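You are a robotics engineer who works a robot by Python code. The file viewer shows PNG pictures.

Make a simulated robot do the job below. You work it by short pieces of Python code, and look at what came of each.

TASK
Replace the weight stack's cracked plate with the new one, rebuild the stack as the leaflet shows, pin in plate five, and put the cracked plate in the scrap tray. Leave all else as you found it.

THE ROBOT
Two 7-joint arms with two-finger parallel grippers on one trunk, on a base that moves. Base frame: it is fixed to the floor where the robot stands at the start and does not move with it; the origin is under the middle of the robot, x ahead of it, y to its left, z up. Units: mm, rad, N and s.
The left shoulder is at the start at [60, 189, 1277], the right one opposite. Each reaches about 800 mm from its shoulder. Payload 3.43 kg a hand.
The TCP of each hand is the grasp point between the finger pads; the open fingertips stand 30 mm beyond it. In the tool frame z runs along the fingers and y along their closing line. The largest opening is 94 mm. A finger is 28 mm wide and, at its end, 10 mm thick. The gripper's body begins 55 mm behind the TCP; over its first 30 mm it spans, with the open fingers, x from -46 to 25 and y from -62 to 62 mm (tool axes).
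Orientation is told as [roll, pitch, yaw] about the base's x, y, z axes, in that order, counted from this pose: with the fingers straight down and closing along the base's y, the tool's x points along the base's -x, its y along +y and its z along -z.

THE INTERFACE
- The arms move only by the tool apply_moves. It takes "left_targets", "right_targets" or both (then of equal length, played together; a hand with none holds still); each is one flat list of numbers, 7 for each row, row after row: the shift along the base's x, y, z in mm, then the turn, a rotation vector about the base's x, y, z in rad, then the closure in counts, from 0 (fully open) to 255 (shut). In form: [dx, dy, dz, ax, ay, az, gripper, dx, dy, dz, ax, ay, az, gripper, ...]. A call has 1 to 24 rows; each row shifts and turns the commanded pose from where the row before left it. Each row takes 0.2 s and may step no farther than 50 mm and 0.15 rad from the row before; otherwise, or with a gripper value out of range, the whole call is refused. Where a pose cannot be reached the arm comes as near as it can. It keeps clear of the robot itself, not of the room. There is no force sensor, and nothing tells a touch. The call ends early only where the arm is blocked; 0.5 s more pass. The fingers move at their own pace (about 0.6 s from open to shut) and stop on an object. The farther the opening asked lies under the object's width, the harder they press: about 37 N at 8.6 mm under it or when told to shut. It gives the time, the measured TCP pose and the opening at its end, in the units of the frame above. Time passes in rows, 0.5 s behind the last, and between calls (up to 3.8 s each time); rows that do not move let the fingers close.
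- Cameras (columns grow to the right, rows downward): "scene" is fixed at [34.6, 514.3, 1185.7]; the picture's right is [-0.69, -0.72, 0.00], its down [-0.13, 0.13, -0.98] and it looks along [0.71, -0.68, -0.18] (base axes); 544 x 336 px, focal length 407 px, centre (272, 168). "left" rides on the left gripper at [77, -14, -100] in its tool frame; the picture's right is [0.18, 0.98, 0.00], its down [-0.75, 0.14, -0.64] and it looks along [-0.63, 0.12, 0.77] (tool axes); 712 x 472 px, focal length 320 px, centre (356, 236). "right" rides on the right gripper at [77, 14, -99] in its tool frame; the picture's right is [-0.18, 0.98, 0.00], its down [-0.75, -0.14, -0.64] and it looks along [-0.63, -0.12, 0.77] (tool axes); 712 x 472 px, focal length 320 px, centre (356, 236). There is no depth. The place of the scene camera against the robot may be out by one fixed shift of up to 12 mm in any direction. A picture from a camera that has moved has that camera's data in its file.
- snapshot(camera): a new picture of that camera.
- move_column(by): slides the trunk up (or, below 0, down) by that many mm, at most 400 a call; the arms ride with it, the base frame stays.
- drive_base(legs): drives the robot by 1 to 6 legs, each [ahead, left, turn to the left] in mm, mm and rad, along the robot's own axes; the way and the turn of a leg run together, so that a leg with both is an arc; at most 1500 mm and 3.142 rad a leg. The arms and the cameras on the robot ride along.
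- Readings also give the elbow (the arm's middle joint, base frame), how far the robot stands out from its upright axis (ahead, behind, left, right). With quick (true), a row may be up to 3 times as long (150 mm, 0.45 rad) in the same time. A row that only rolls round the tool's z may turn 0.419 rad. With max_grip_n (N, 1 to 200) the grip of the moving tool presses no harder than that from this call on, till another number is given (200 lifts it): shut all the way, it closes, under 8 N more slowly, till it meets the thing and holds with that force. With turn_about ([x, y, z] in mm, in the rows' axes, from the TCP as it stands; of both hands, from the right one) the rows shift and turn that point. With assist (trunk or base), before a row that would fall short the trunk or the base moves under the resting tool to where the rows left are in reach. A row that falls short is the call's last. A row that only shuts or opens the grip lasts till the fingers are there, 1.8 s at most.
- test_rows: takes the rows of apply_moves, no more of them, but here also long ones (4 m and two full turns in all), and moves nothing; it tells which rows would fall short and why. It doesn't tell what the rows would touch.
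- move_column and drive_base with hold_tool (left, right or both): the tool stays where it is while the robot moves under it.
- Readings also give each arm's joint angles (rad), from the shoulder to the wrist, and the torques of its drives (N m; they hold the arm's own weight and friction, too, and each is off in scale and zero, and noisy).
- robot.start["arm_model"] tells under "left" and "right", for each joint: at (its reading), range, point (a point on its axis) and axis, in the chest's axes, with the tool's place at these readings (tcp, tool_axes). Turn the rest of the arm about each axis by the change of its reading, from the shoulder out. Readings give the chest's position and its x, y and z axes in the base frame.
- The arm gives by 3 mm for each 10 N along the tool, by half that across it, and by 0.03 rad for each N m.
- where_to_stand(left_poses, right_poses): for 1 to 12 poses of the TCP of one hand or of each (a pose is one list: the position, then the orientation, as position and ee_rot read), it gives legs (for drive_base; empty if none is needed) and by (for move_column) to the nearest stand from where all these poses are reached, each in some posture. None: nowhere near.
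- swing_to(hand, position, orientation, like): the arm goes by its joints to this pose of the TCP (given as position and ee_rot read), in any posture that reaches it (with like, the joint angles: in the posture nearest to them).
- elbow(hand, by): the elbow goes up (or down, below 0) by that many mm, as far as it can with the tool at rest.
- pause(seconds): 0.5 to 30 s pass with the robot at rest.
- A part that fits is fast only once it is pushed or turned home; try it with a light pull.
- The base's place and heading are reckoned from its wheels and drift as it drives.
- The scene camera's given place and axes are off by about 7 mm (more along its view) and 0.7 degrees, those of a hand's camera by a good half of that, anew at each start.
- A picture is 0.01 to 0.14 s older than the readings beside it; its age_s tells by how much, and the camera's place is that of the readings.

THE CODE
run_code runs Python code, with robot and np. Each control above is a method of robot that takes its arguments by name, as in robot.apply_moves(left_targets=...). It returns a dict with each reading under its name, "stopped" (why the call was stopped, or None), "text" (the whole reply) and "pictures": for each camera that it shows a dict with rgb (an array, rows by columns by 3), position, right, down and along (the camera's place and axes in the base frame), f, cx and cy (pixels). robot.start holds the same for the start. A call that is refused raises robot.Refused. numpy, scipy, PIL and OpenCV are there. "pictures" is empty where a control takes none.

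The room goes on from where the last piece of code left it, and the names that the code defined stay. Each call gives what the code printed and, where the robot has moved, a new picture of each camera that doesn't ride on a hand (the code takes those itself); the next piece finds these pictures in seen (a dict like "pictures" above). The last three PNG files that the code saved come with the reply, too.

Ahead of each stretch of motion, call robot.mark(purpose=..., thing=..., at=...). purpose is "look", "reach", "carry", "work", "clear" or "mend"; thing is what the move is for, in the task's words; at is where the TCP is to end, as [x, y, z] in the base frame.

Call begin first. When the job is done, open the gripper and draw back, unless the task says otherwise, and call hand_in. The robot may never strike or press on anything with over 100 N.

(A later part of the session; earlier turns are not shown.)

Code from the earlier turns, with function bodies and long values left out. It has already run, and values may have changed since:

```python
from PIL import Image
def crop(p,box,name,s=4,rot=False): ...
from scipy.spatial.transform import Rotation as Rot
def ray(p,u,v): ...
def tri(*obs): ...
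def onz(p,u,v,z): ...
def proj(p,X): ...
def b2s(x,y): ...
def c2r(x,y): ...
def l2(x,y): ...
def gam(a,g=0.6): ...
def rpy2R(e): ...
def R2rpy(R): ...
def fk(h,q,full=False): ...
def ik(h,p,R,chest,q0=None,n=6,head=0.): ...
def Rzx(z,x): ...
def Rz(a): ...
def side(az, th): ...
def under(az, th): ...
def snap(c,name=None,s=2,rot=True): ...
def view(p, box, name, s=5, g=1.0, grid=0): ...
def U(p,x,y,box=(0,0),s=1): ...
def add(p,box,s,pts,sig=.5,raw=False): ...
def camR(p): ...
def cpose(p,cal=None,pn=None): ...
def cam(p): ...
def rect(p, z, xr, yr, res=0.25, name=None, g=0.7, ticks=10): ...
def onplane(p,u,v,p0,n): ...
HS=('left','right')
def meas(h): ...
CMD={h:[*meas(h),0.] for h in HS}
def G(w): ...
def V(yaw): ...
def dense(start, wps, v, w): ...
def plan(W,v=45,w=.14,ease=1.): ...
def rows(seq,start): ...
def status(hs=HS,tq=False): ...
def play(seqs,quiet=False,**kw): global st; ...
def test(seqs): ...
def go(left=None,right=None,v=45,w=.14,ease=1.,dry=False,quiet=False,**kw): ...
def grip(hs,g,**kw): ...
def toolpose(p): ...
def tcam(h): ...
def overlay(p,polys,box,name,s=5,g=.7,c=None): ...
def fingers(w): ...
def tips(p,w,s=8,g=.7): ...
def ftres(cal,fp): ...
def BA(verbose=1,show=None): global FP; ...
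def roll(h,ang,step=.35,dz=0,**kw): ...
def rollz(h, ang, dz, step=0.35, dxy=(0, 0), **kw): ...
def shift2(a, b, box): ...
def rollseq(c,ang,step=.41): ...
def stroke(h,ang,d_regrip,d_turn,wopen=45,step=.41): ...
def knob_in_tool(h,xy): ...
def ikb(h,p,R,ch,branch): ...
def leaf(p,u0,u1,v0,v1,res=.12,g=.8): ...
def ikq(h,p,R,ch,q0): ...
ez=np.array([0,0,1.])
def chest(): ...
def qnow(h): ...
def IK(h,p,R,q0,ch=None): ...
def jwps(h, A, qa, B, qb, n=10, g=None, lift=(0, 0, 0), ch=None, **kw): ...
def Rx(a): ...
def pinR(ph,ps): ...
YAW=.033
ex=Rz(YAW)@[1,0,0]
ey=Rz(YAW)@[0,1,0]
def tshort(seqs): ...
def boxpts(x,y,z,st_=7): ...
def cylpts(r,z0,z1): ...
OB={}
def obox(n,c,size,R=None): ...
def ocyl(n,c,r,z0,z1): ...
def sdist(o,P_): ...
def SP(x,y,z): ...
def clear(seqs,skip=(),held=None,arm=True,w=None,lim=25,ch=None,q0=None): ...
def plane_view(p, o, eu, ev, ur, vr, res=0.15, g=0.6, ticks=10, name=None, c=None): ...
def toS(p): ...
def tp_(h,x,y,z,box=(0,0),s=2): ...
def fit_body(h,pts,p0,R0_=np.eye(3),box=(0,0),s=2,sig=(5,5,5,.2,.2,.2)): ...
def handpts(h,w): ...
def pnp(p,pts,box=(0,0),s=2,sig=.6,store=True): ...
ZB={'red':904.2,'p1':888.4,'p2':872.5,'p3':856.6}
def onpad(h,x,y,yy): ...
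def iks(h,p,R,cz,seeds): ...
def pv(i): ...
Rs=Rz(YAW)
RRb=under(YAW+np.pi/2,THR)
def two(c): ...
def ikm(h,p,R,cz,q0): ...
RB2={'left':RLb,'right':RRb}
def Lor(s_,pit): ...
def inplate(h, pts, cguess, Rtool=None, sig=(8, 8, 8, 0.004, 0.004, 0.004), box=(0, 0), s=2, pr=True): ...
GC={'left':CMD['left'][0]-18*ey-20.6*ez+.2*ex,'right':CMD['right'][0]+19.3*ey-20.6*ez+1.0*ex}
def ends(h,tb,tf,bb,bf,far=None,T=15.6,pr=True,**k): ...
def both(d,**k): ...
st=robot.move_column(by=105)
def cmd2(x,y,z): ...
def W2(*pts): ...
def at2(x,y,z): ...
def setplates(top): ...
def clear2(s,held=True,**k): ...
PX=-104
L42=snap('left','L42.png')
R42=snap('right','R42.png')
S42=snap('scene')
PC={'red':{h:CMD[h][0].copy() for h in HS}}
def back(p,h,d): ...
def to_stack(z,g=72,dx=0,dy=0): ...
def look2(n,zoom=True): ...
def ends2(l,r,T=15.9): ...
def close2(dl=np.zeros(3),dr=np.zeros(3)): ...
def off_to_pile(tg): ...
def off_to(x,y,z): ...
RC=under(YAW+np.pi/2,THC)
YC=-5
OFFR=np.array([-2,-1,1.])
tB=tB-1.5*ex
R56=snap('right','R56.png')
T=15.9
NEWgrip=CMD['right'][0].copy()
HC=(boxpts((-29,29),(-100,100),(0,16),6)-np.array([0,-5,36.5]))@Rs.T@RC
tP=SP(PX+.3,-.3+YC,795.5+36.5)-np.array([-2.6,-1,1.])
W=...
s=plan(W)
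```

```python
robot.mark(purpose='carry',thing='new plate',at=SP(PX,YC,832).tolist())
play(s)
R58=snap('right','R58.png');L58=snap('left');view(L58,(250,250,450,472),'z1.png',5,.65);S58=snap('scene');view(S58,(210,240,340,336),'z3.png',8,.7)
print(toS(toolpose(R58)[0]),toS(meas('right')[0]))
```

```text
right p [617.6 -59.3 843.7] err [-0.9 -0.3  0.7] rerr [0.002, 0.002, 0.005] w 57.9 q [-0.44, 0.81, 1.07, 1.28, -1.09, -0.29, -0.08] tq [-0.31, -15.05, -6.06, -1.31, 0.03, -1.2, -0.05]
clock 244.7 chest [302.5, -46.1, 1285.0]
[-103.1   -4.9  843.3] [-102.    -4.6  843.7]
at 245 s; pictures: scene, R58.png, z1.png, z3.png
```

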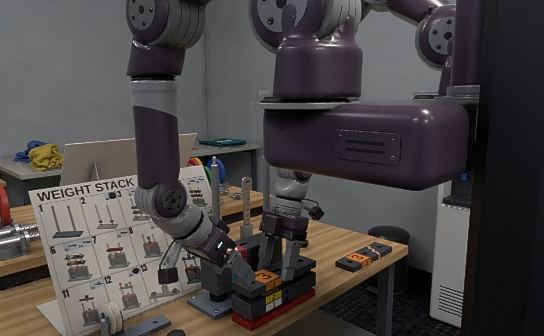

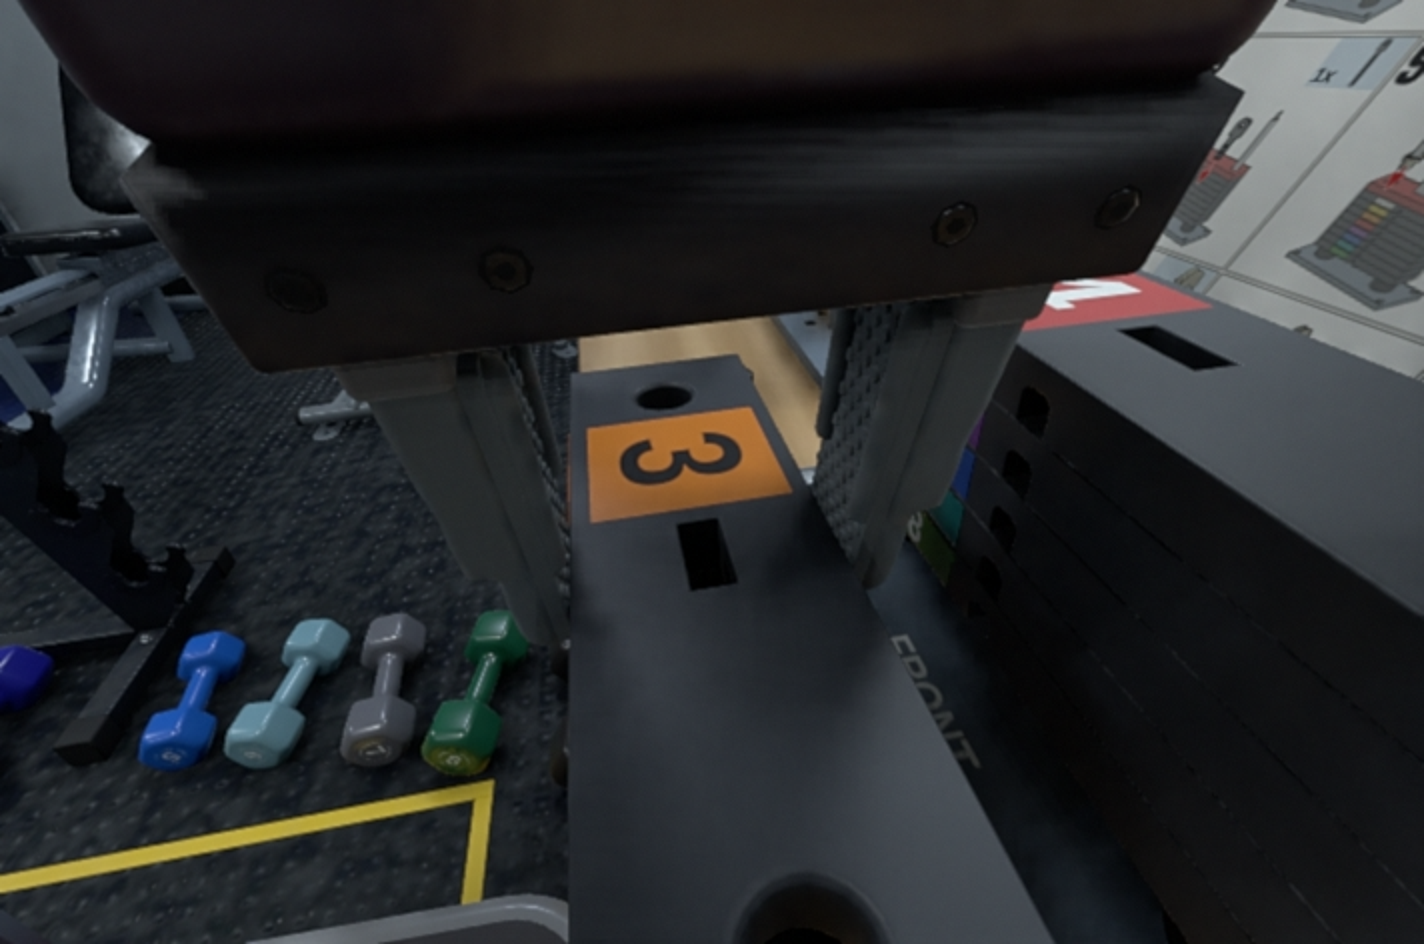

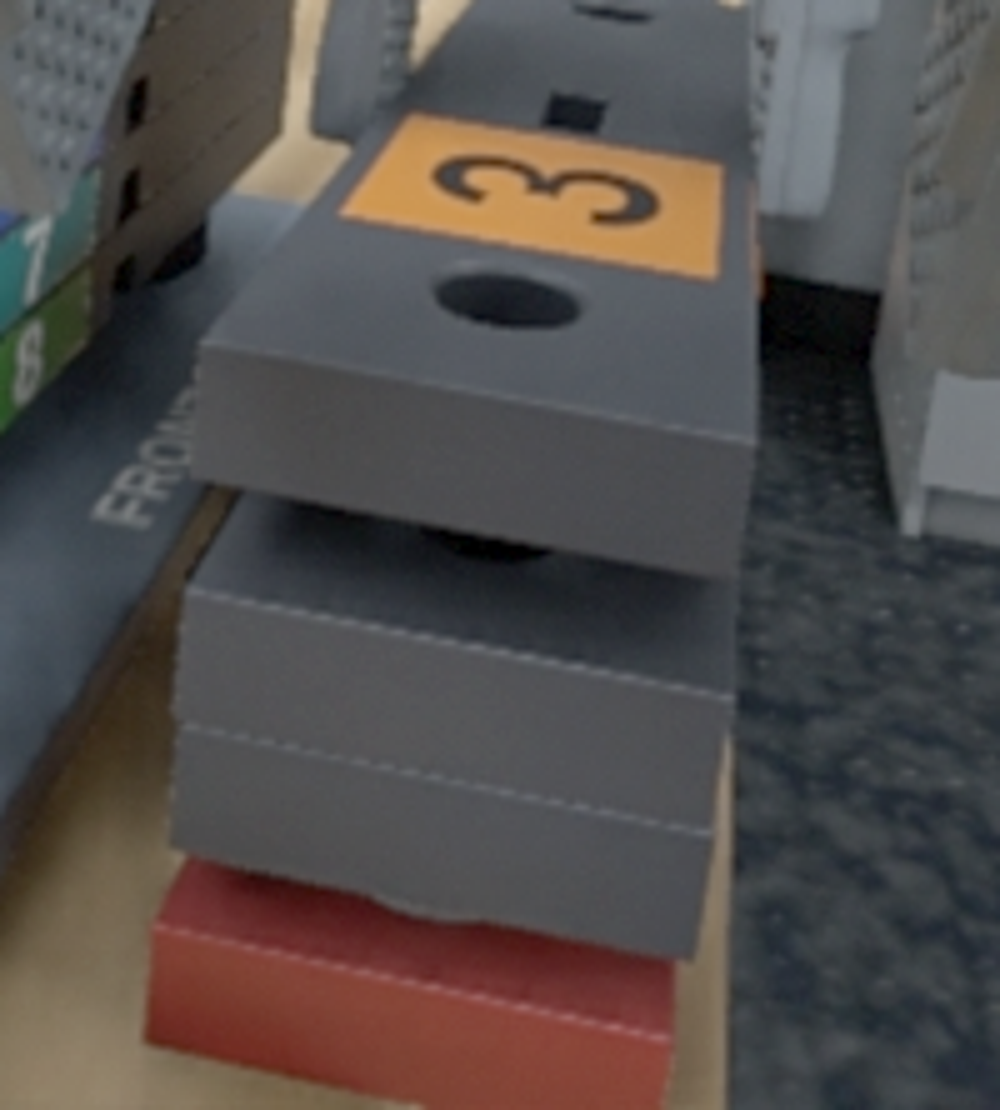

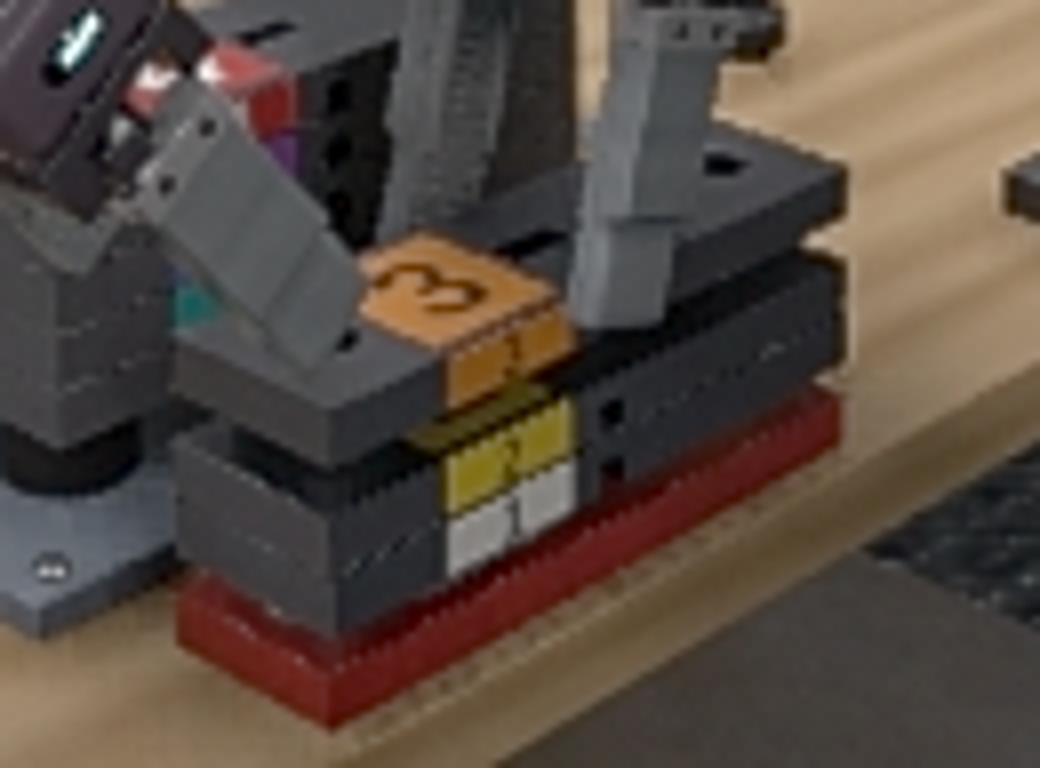

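```python
k=dict(box=(250,250),s=5,T=15.9,sig=(8,60,60,.002,.002,.002))
a=ends('left',(203,343),(755,441),(193,477),(737,580),**k);b=ends('left',(189,590),(731,698),(181,723),(713,833),**k)
d=b-a;print('new relative to p2',d-[0,0,15.9])
gap=d[2]-15.9
assert 8<gap<16
go(right=[dict(p=CMD['right'][0]-d[0]*ex-np.clip(d[1],-1.5,1.5)*ey-(gap+.6)*ez,v=7)])
L59=snap('left');view(L59,(250,250,450,472),'z1.png',5,.65);S59=snap('scene');view(S59,(210,240,340,336),'z3.png',8,.7)
```

```text
left tcp in plate [ -1.3 133.2  69.2] plate turn (stack axes) [-0.0, 0.001, 0.0] res 0.6
left tcp in plate [  0.3 130.9  96.7] plate turn (stack axes) [-0.0, 0.0, -0.0] res 0.4
new relative to p2 [ 1.6 -2.3 11.6]
right p [614.7 -58.6 832.4] err [-2.2 -1.   1.6] rerr [0.002, 0.001, 0.004] w 57.9 q [-0.44, 0.85, 1.09, 1.23, -1.07, -0.3, -0.1] tq [-1.59, -13.76, -5.19, -0.99, -0.12, -1.09, -0.01]
clock 245.5 chest [302.6, -46.2, 1285.1]
at 246 s; pictures: scene, z1.png, z3.png
```

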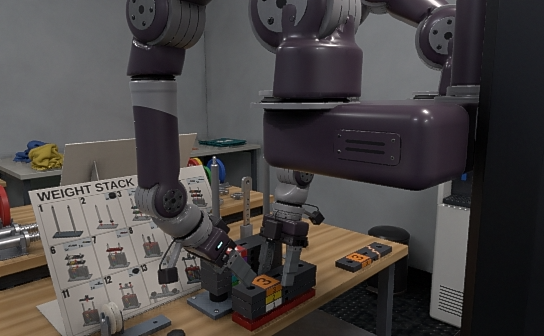

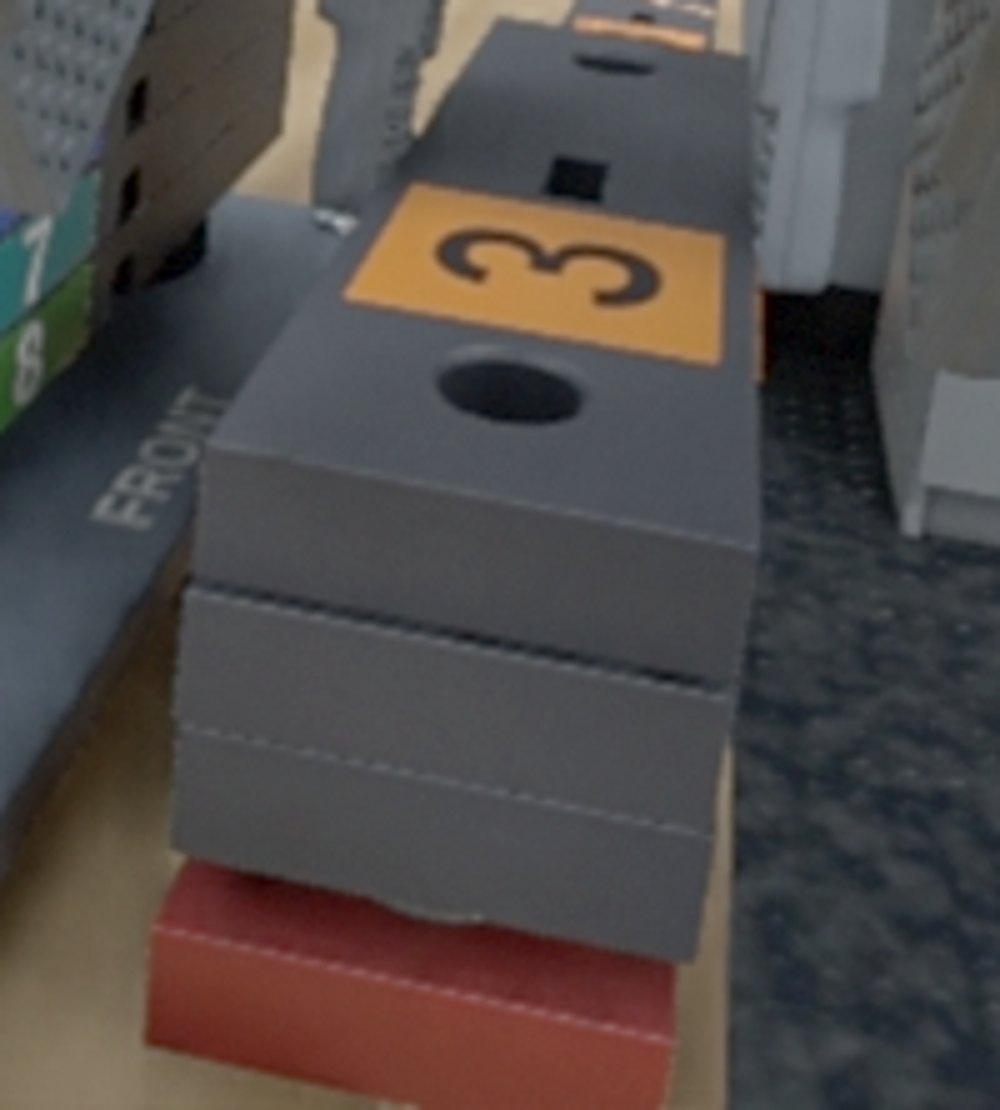

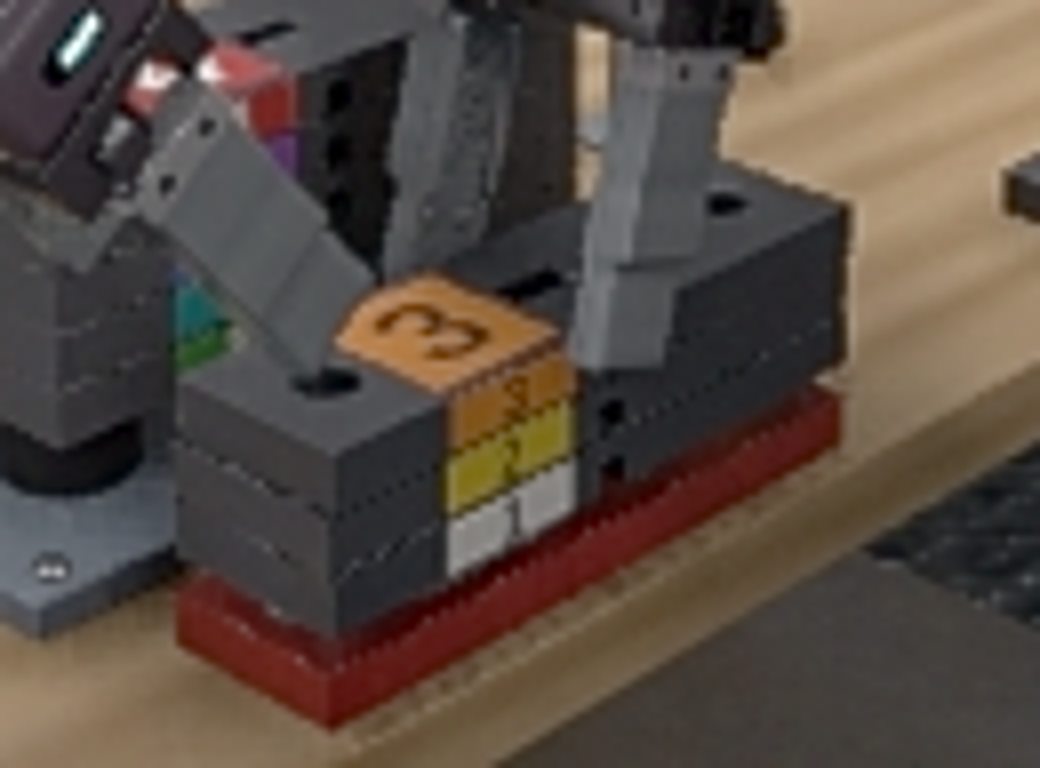

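```python
robot.mark(purpose='reach',thing='new plate',at=at2(PX,0,796))
grip('right',G(72),quiet=True)
obox('pile',SP(PX,0,775.5),(58,200,72))
PC['new']['left']=PC['new']['left']-.8*ex;PC['new']['right']=PC['new']['right']-1.0*ex
tr=PC['new']['right']
W={'right':[dict(p=(CMD['right'][0]+tr)/2+12*ez-10*ey,R=under(YAW+np.pi/2,np.radians(60)),r=25),dict(p=tr+5*ez-4*ey,R=RRb,r=3),dict(p=tr,v=8)],'left':[dict(p=back(PC['new']['left'],'left',10),v=20),dict(p=PC['new']['left'],v=8)]}
s=plan(W);test(s);clear(s);play(s)
L60,R60=look2('z1.png')
```

```text
5 rows: every row is in reach
right 5 rows; near: {'finger/pile': (5.2, 5), 'finger/plates': (21.2, 5)} ik 0.0 [0.15, 1.06, 0.99, 1.21, -1.61, -0.68, -0.19]
left 5 rows; near: {'finger/pile': (5.1, 3), 'finger/plates': (20.9, 2)} ik 0.0 [0.09, 0.88, 1.4, 0.89, -1.6, -0.7, -0.04]
right p [ 617.7 -143.3  830. ] err [-2.5 -0.2 -0.2] rerr [0.007, -0.001, 0.006] w 72.0 q [0.15, 1.07, 0.98, 1.23, -1.61, -0.69, -0.2] tq [-0.63, -11.86, -3.12, 0.56, -0.08, -0.73, -0.03]
left p [611.6  35.5 830.1] err [-2.8  2.2 -0.6] rerr [-0.001, 0.002, 0.001] w 72.0 q [0.11, 0.87, 1.4, 0.91, -1.61, -0.7, -0.05] tq [-0.23, -6.77, -3.07, -0.94, 0.06, -1.04, -0.09]
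clock 247.8 chest [302.7, -46.5, 1286.2]
left cam [-103.7   89.7  830.7] read [-104.9   90.3  830.1]
right cam [-105.   -88.6  829.4] read [-104.7  -88.6  830. ]
at 248 s; pictures: scene, z1.png
```

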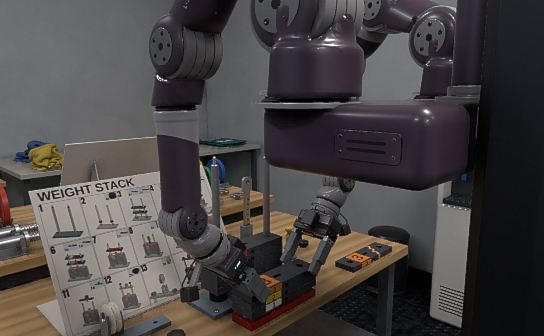

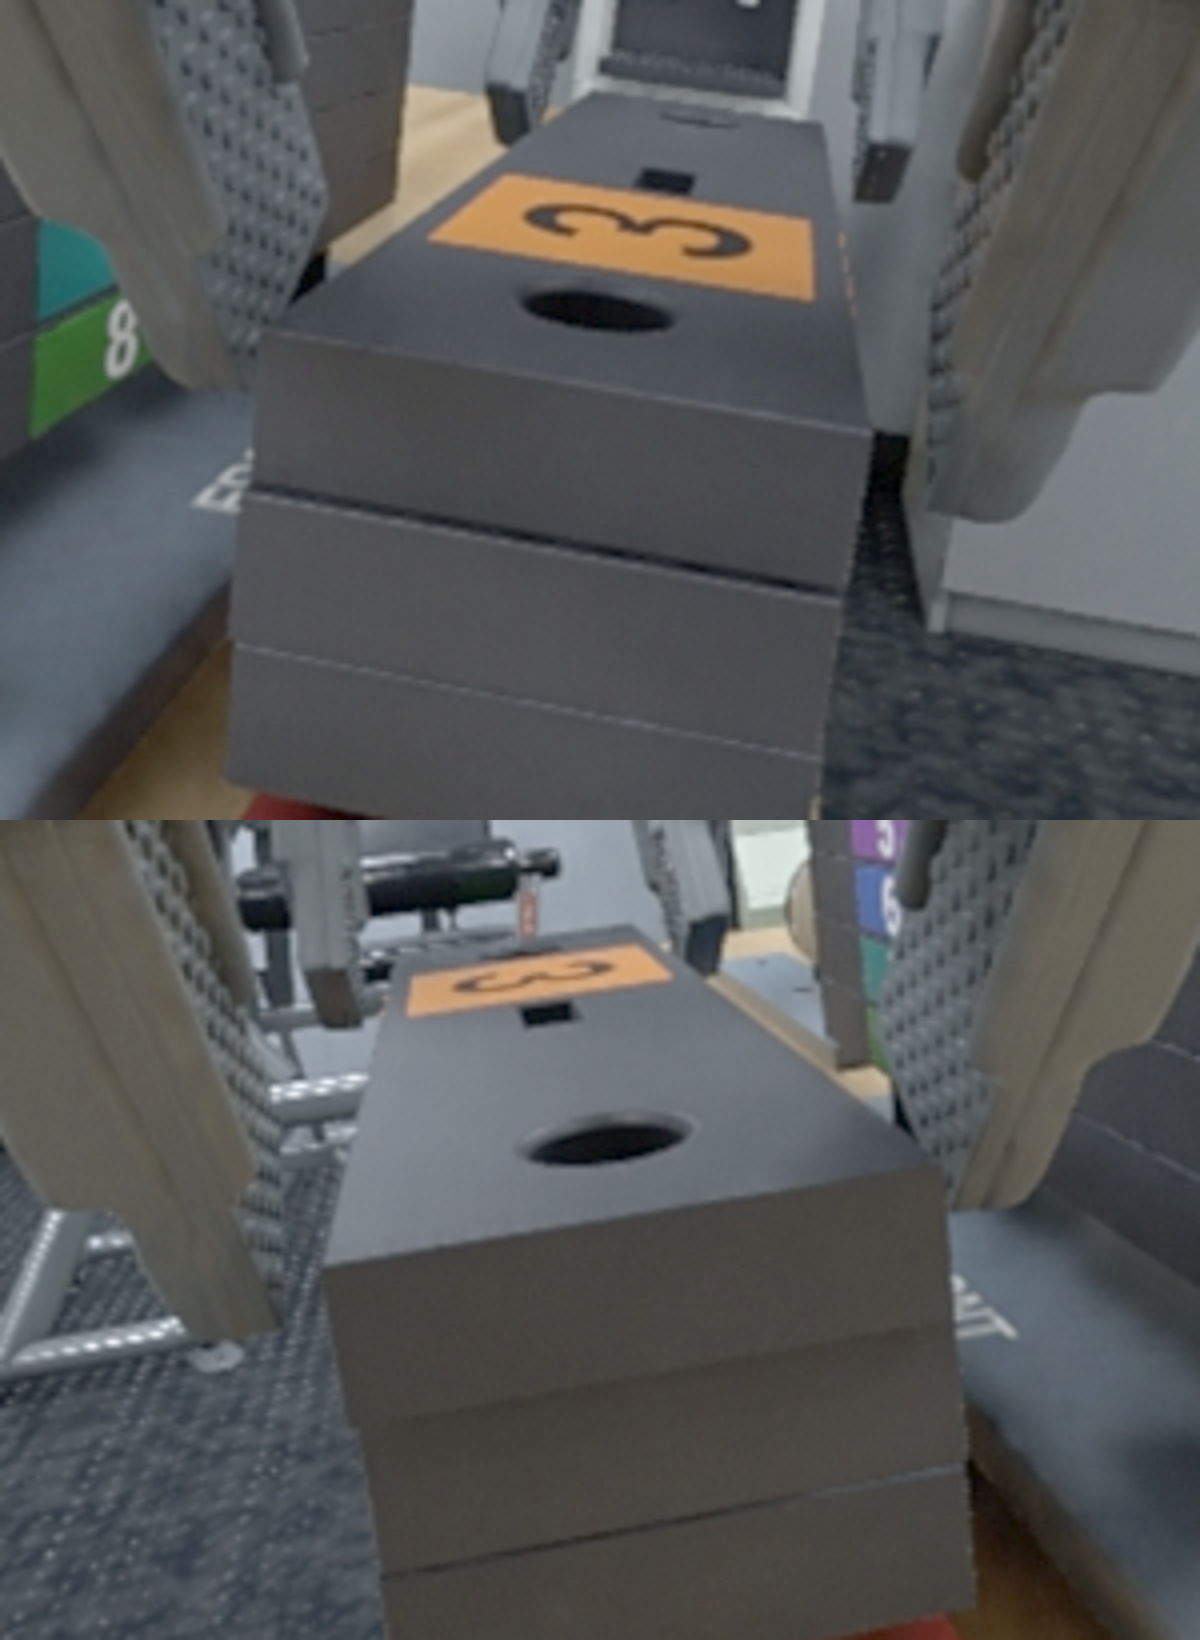

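```python
a,b=ends2([(262,332),(872,432),(252,486),(847,593),(823,124)],[(942,1164),(325,1269),(955,1318),(352,1427),(393,954)])
REF={'left':np.array([0,92.3,37.]),'right':np.array([0,-92.5,36.8])}
def corr(a,b): return Rs@(REF['left']-a),Rs@(REF['right']-b)
dl,dr=corr(a,b);print(dl,dr)
go(left=[dict(p=CMD['left'][0]+dl)],right=[dict(p=CMD['right'][0]+dr)],quiet=True)
L61,R61=look2('z1.png')
```

```text
left tcp in plate [-0.6 93.6 34.2] plate turn (stack axes) [0.003, 0.001, 0.003] res 0.3
right tcp in plate [ -0.1 -90.1  34.3] plate turn (stack axes) [-0.002, -0.001, -0.0] res 0.6
[ 0.7 -1.3  2.8] [ 0.2 -2.4  2.5]
left cam [-103.7   89.3  833.2] read [-104.7   88.9  832.8]
right cam [-104.3  -92.3  832.7] read [-104.3  -91.4  832.8]
at 248 s; pictures: scene, z1.png
```

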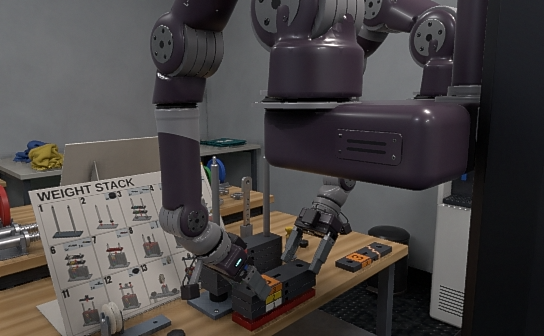

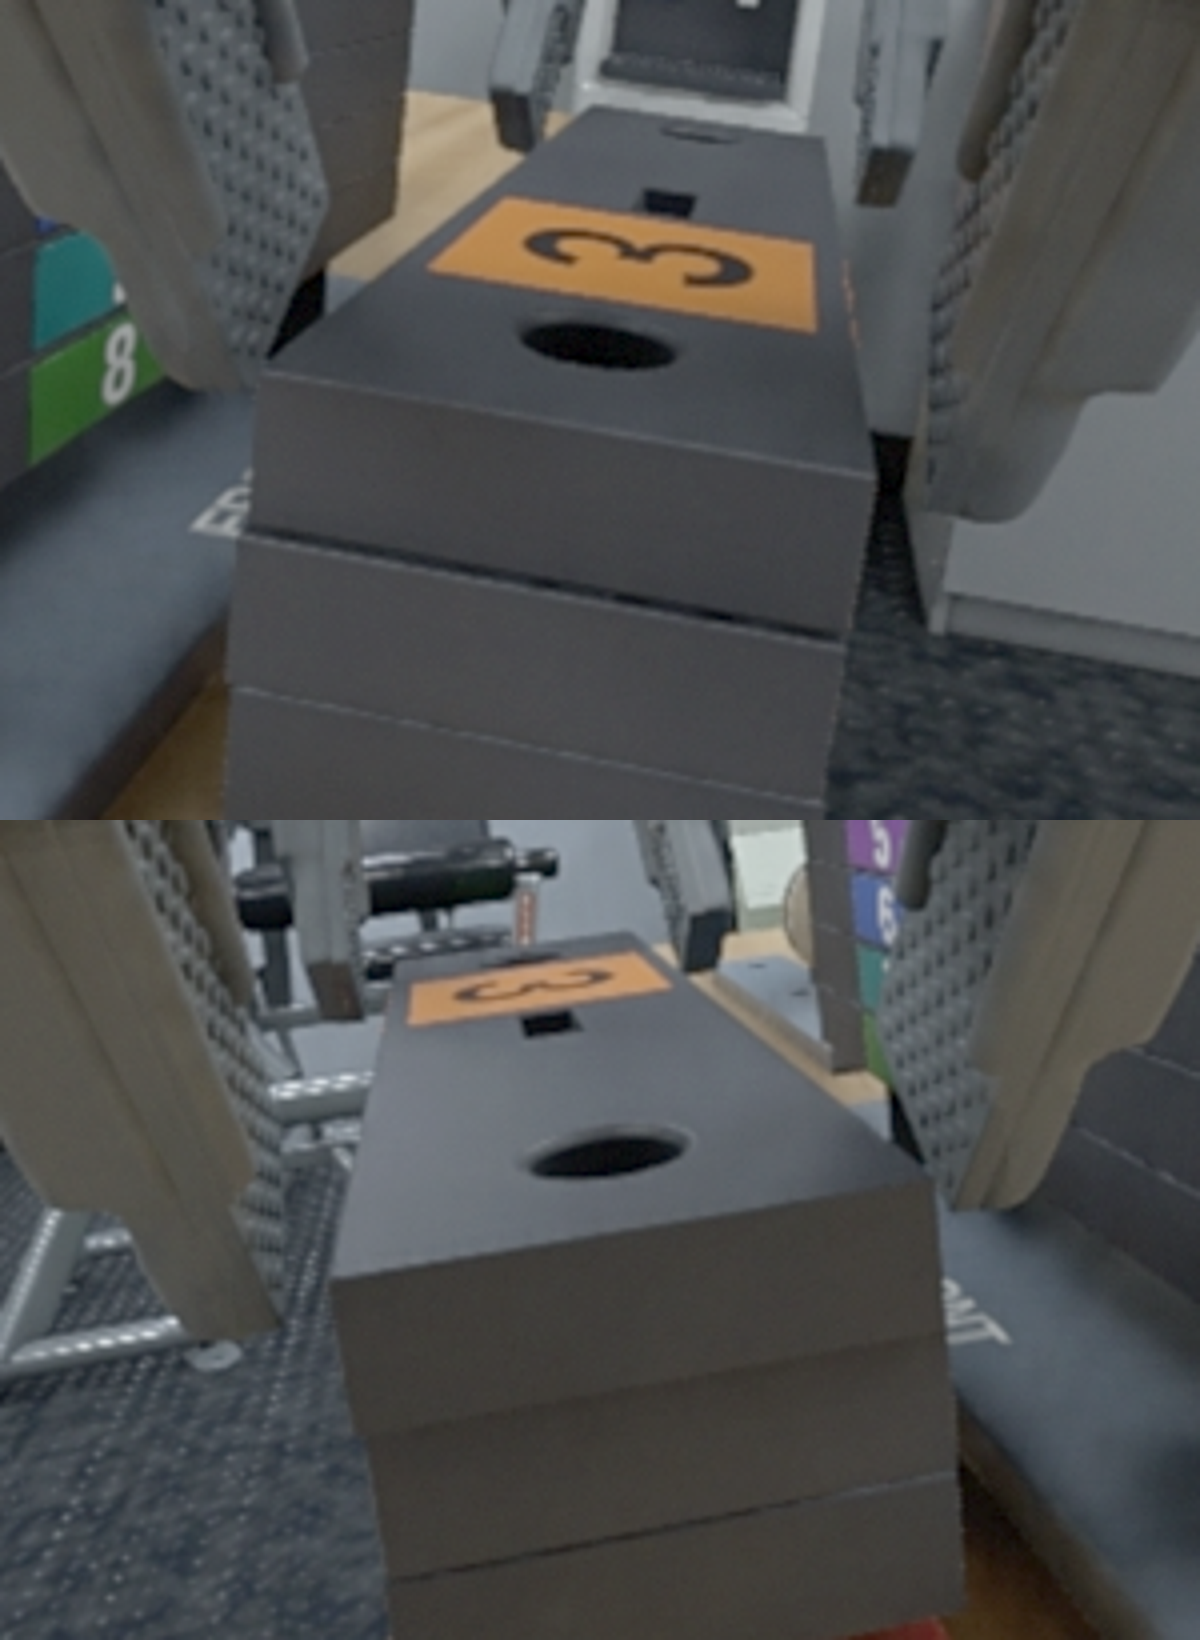

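```python
close2()
def rel2():
    # keep the hands' present spacing, so that they do not fight over the plate
    d=(CMD['left'][0]-CMD['right'][0])-(GC['left']-GC['right']);dy=(d@ey)*ey
    return {'left':dy/2,'right':-dy/2}
def W2r(*pts):
    W=W2(*pts);r=rel2()
    for h in HS:
        for k in W[h]: k['p']=k['p']+r[h]
    return W
def to_top(x=-.6,y=0,z=1080):
    W=W2r((PX,0,990,dict(r=55,v=42)),(-58,y,1092,dict(r=24,v=36)),(x,y,1090,dict(r=8,v=26)),(x,y,z,dict(v=10)))
    for h in HS: W[h]=[dict(p=CMD[h][0]+10*ez,v=12)]+W[h]
    return W
print(rel2())
obox('pile',SP(PX,0,767.5),(58,200,56))
robot.mark(purpose='carry',thing='new plate',at=at2(0,0,ZB['p3']))
s=plan(to_top());clear2(s);play(s)
def look3(n):
    a,b=snap('left'),snap('right');c=snap('scene')
    Image.fromarray(np.vstack([np.array(view(a,(200,195,500,425),None,4,.65)),np.array(view(b,(200,195,500,425),None,4,.65))])).save(n)
    for h,p in (('left',a),('right',b)): print(h,'cam',toS(toolpose(p)[0]),'read',toS(meas(h)[0]))
    return a,b,c
L62,R62,S62=look3('z1.png')
Image.fromarray(np.vstack([np.array(view(L42,(200,195,500,425),None,4,.65)),np.array(view(R42,(200,195,500,425),None,4,.65))])).save('z2.png')
Image.fromarray(np.vstack([np.array(view(p,(185,128,275,185),None,12,.7)) for p in (S42,S62)])).save('z3.png')
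for p in (L42,R42): print(toS(toolpose(p)[0]),toS(p['tcp']))
```

```text
left p [611.6  34.2 832.9] err [-3.5  2.2 -0.6] rerr [-0.001, 0.002, 0.003] w 58.1 q [0.1, 0.86, 1.4, 0.92, -1.6, -0.7, -0.04] tq [-0.15, -6.68, -3.55, -0.4, -0.18, -0.6, 0.07]
right p [ 618.2 -146.2  833.2] err [-2.2 -0.7  0.5] rerr [0.005, 0.001, 0.005] w 58.0 q [0.16, 1.06, 0.97, 1.24, -1.62, -0.69, -0.2] tq [0.08, -11.88, -4.09, -0.46, 0.11, -0.29, -0.07]
clock 249.7 chest [302.5, -47.6, 1286.4]
{'left': array([-0. ,  0.6,  0. ]), 'right': array([ 0. , -0.6, -0. ])}
left 13 rows; near: {'held/pile': (7.2, 1), 'finger/pile': (11.2, 1), 'held/rodL': (13.8, 13), 'held/rodR': (13.8, 13), 'finger/rodL': (19.1, 9)} ik 0.0 [0.08, 0.21, 0.86, 1.55, -2.14, -0.87, 0.72]
right 13 rows; near: {'finger/pile': (10.5, 1), 'finger/rodR': (20.6, 9)} ik 0.0 [0.1, 0.44, 0.48, 1.75, -2.15, -0.87, 0.63]
left p [ 717.1   40.6 1117.1] err [-2.   3.3  1.3] rerr [-0.002, 0.005, -0.008] w 58.1 q [0.09, 0.16, 0.95, 1.49, -2.15, -0.88, 0.72] tq [-0.5, -7.61, -8.51, -6.77, 1.13, -1.17, 0.22]
right p [ 721.6 -139.6 1116.1] err [-1.9  0.7  0.3] rerr [-0.001, 0.002, -0.006] w 58.0 q [0.1, 0.38, 0.61, 1.69, -2.15, -0.87, 0.63] tq [-1.66, -13.03, -7.41, -2.71, 0.44, -2.48, -0.16]
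clock 253.3 chest [303.9, -47.0, 1292.8]
left cam [   0.5   90.5 1114.7] read [   0.7   91.9 1117.1]
right cam [  -3.5  -88.5 1115.9] read [  -0.7  -88.3 1116.1]
[  -0.2   89.5 1117.3] [   0.8   90.4 1117.4]
[   0.4  -89.  1115.9] [   0.2  -89.2 1115.8]
at 253 s; pictures: scene, z1.png, z2.png, z3.png
```

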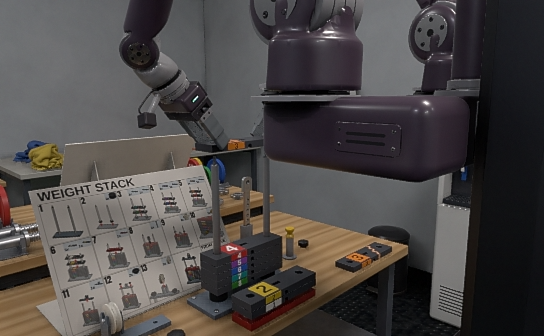

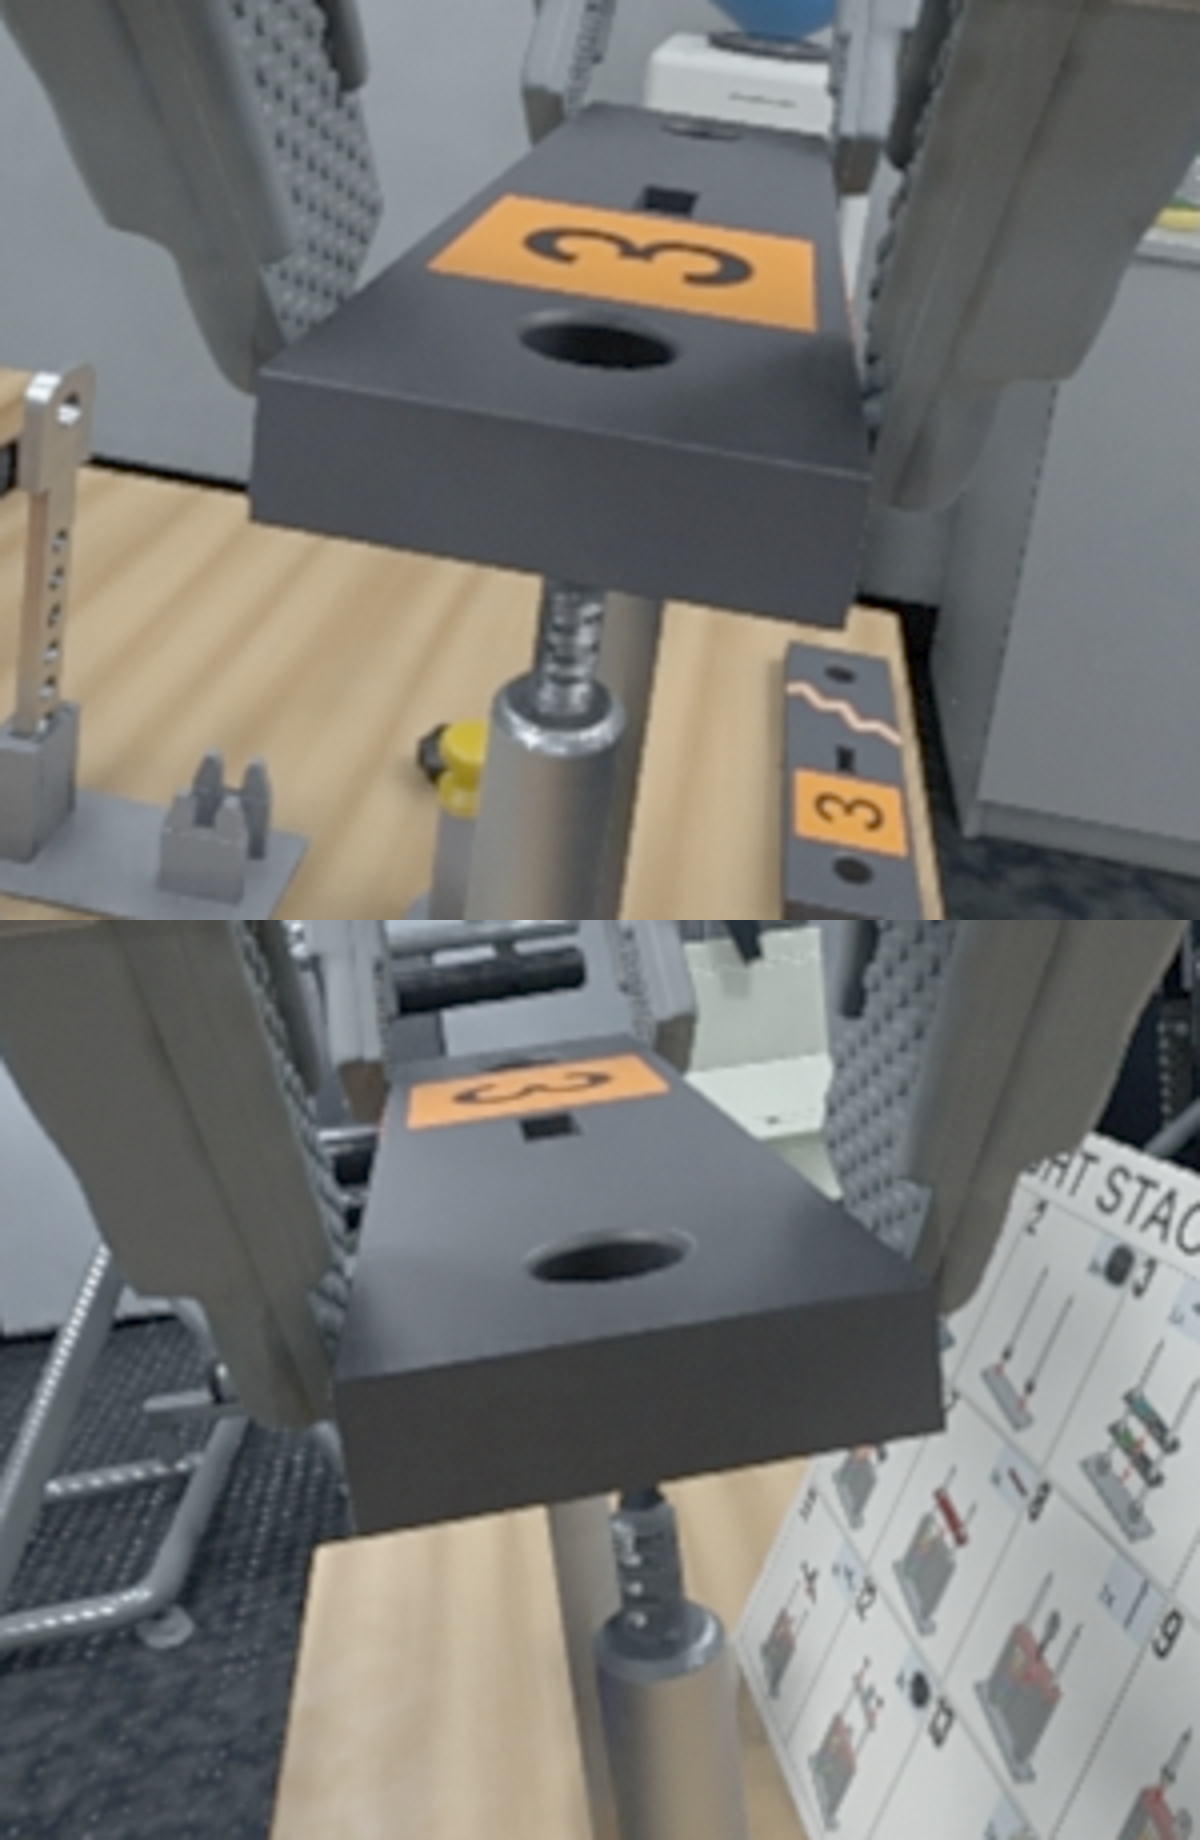

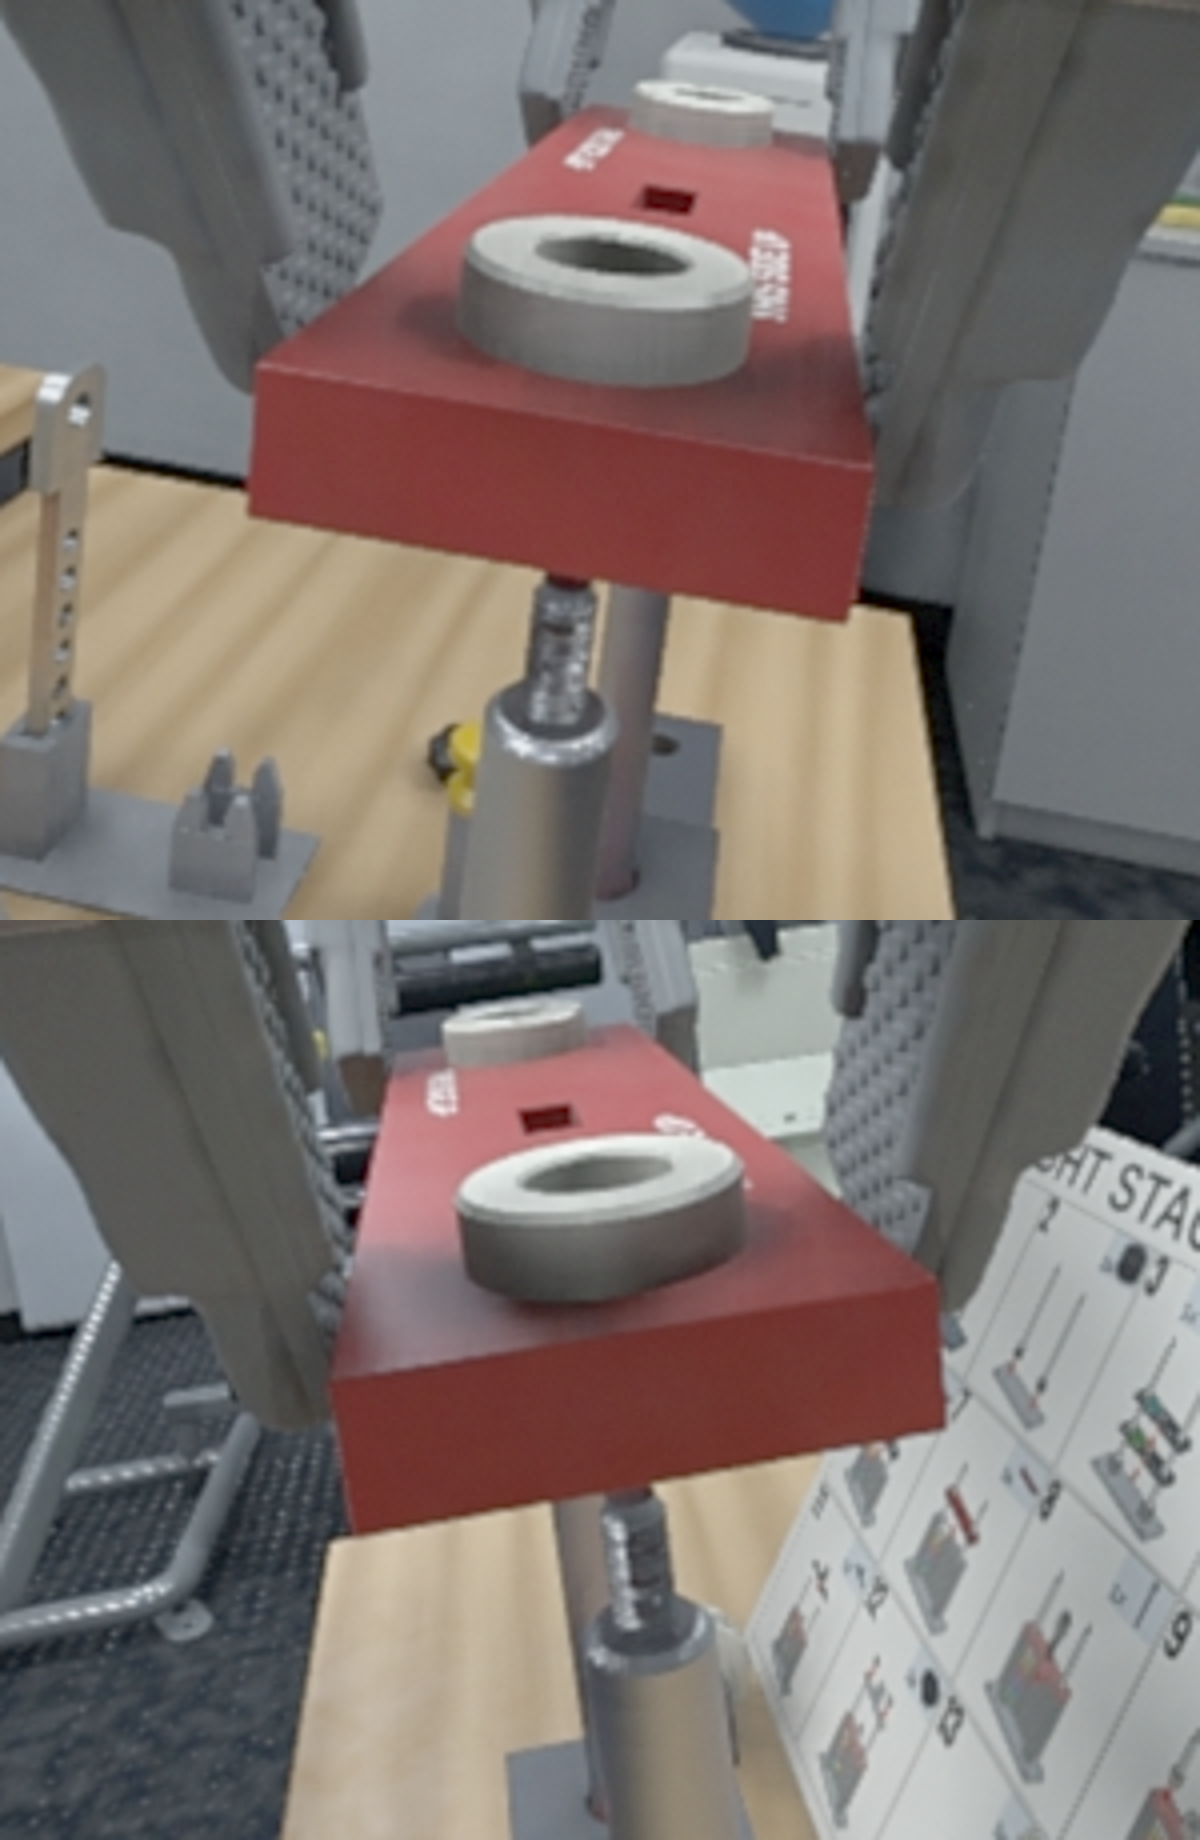

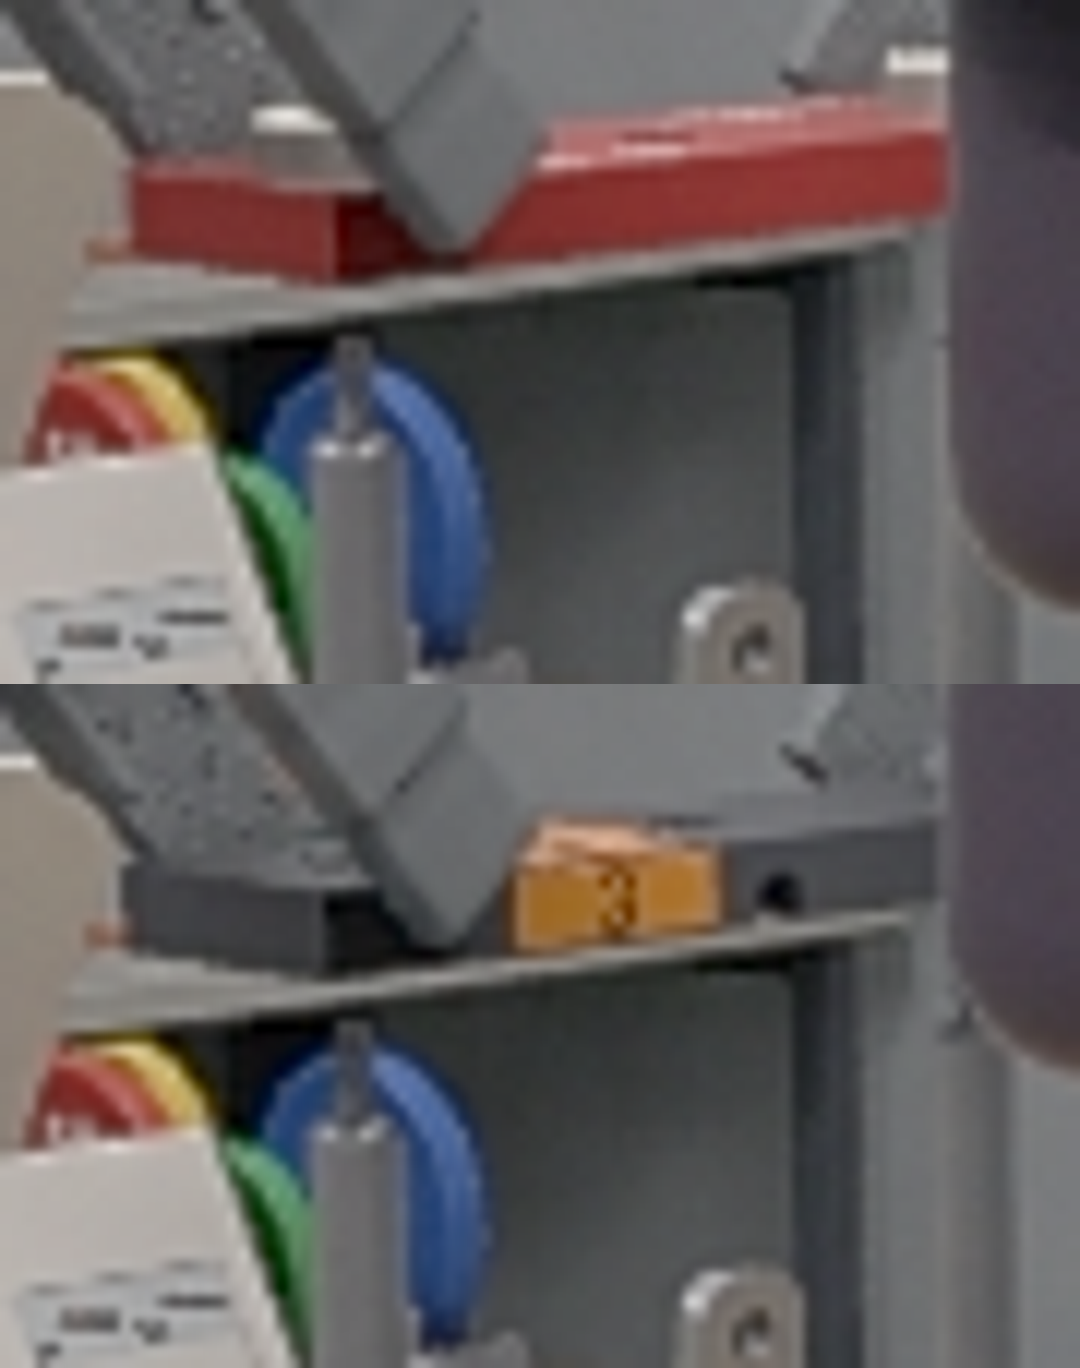

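```python
def rodoff(h,cor,sh,T=15.9):
    # where the rod's shoulder is in the plate's frame (taking its y as +-75)
    sg=1 if h=='left' else -1;dy=0 if h=='left' else 920
    P_=[(29,sg*100,T),(-29,sg*100,T),(29,sg*100,0),(-29,sg*100,0),(-29,-sg*100,T)]
    pts=[(a,(x,y-dy)) for a,(x,y) in zip(P_,cor)]
    Q0=RB2[h].T@Rs;p,rv,e=fit_body(h,pts,-Q0@REF[h],Q0,box=(200,195),s=4,sig=(8,8,8,.004,.004,.004));Q=Rot.from_rotvec(rv).as_matrix()@Q0
    X=onplane(tcam(h),712-200-sh[0]/4,472-195-(sh[1]-dy)/4,p+Q@[0,sg*75,0],Q[:,1]);r=Q.T@(X-p)
    print(h,'tcp',-Q.T@p,'shoulder in plate',r);return r
rodoff('left',[(258,365),(872,467),(248,516),(849,622),(829,135)],(550,728),15.6);rodoff('right',[(935,1277),(331,1381),(947,1427),(355,1537),(391,1055)],(650,1640),15.6)
rl=rodoff('left',[(259,372),(871,475),(249,521),(848,628),(829,135)],(559,713));rr=rodoff('right',[(937,1281),(334,1383),(945,1430),(357,1537),(393,1066)],(660,1645))
```

```text
left tcp [-0.3 92.1 36.6] shoulder in plate [  0.2  75.  -33.8]
right tcp [ -0.  -91.7  35.9] shoulder in plate [ -0.6 -75.  -33.7]
left tcp [-0.3 92.4 37.5] shoulder in plate [ -0.6  75.  -31.1]
right tcp [ -0.3 -92.7  36.8] shoulder in plate [  0.5 -75.  -33.8]
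at 253 s; pictures: none, as the robot has not moved
```

```python
def thread(dl,dr,dz=-42):
    z0={h:meas(h)[0][2]-CMD[h][0][2] for h in HS}
    go(left=[dict(p=CMD['left'][0]+dl-12*ez,v=12,r=4),dict(p=CMD['left'][0]+dl+dz*ez,v=9)],right=[dict(p=CMD['right'][0]+dr-12*ez,v=12,r=4),dict(p=CMD['right'][0]+dr+dz*ez,v=9)])
    d={h:meas(h)[0][2]-CMD[h][0][2]-z0[h] for h in HS};print('rise against the aim',d)
    return max(d.values())<2.5
def lower(z):
    dz=z-(np.mean([(CMD[h][0]-GC[h])[2] for h in HS])+ZB['red'])
    go(**{h:[dict(p=CMD[h][0]+(dz+10)*ez,v=32),dict(p=CMD[h][0]+dz*ez,v=12)] for h in HS})
ok=thread(-.6*ex-1.3*ey,.5*ex-1.3*ey)
La,Ra,_=look3('z2.png')
if ok:
    lower(ZB['p3']+7)
    L63,R63=look2('z1.png')
```

```text
left p [ 717.    39.7 1074.2] err [-1.6  3.7  0.4] rerr [-0.003, 0.007, -0.004] w 58.1 q [0.09, 0.26, 1.01, 1.43, -2.08, -0.83, 0.62] tq [-0.51, -8.47, -8.24, -5.79, 0.79, -1.09, 0.05]
right p [ 721.6 -141.2 1073.4] err [-2.4  0.3 -0.4] rerr [0.004, 0.004, -0.001] w 58.0 q [0.1, 0.48, 0.66, 1.62, -2.09, -0.83, 0.53] tq [-1.1, -14.65, -7.28, -2.48, 0.64, -2.02, -0.15]
clock 254.7 chest [304.3, -47.0, 1292.7]
rise against the aim {'left': np.float64(-0.8999999999998636), 'right': np.float64(-0.6999999999998181)}
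left cam [   0.3   88.9 1073.5] read [   0.6   91.  1074.2]
right cam [  -1.3  -90.9 1075. ] read [  -0.8  -89.9 1073.4]
left p [715.   38.1 898.7] err [-3.6  2.1 -0.7] rerr [-0.005, 0.004, -0.004] w 58.1 q [0.09, 0.81, 1.07, 1.03, -1.88, -0.74, 0.34] tq [-1.12, -9.87, -6.54, -3.83, 0.6, -1.89, 0.1]
right p [ 721.3 -142.9  900. ] err [-2.7 -1.4  0.6] rerr [0.01, 0.002, 0.002] w 58.0 q [0.11, 0.97, 0.74, 1.25, -1.9, -0.75, 0.25] tq [-0.14, -14.67, -5.92, -1.41, -0.03, -2.01, -0.05]
clock 256.6 chest [304.8, -47.5, 1284.8]
left cam [ -1.1  88.1 898.5] read [ -1.4  89.5 898.7]
right cam [ -2.  -91.4 898.3] read [ -1.1 -91.6 900. ]
at 257 s; pictures: scene, z2.png, z1.png
```

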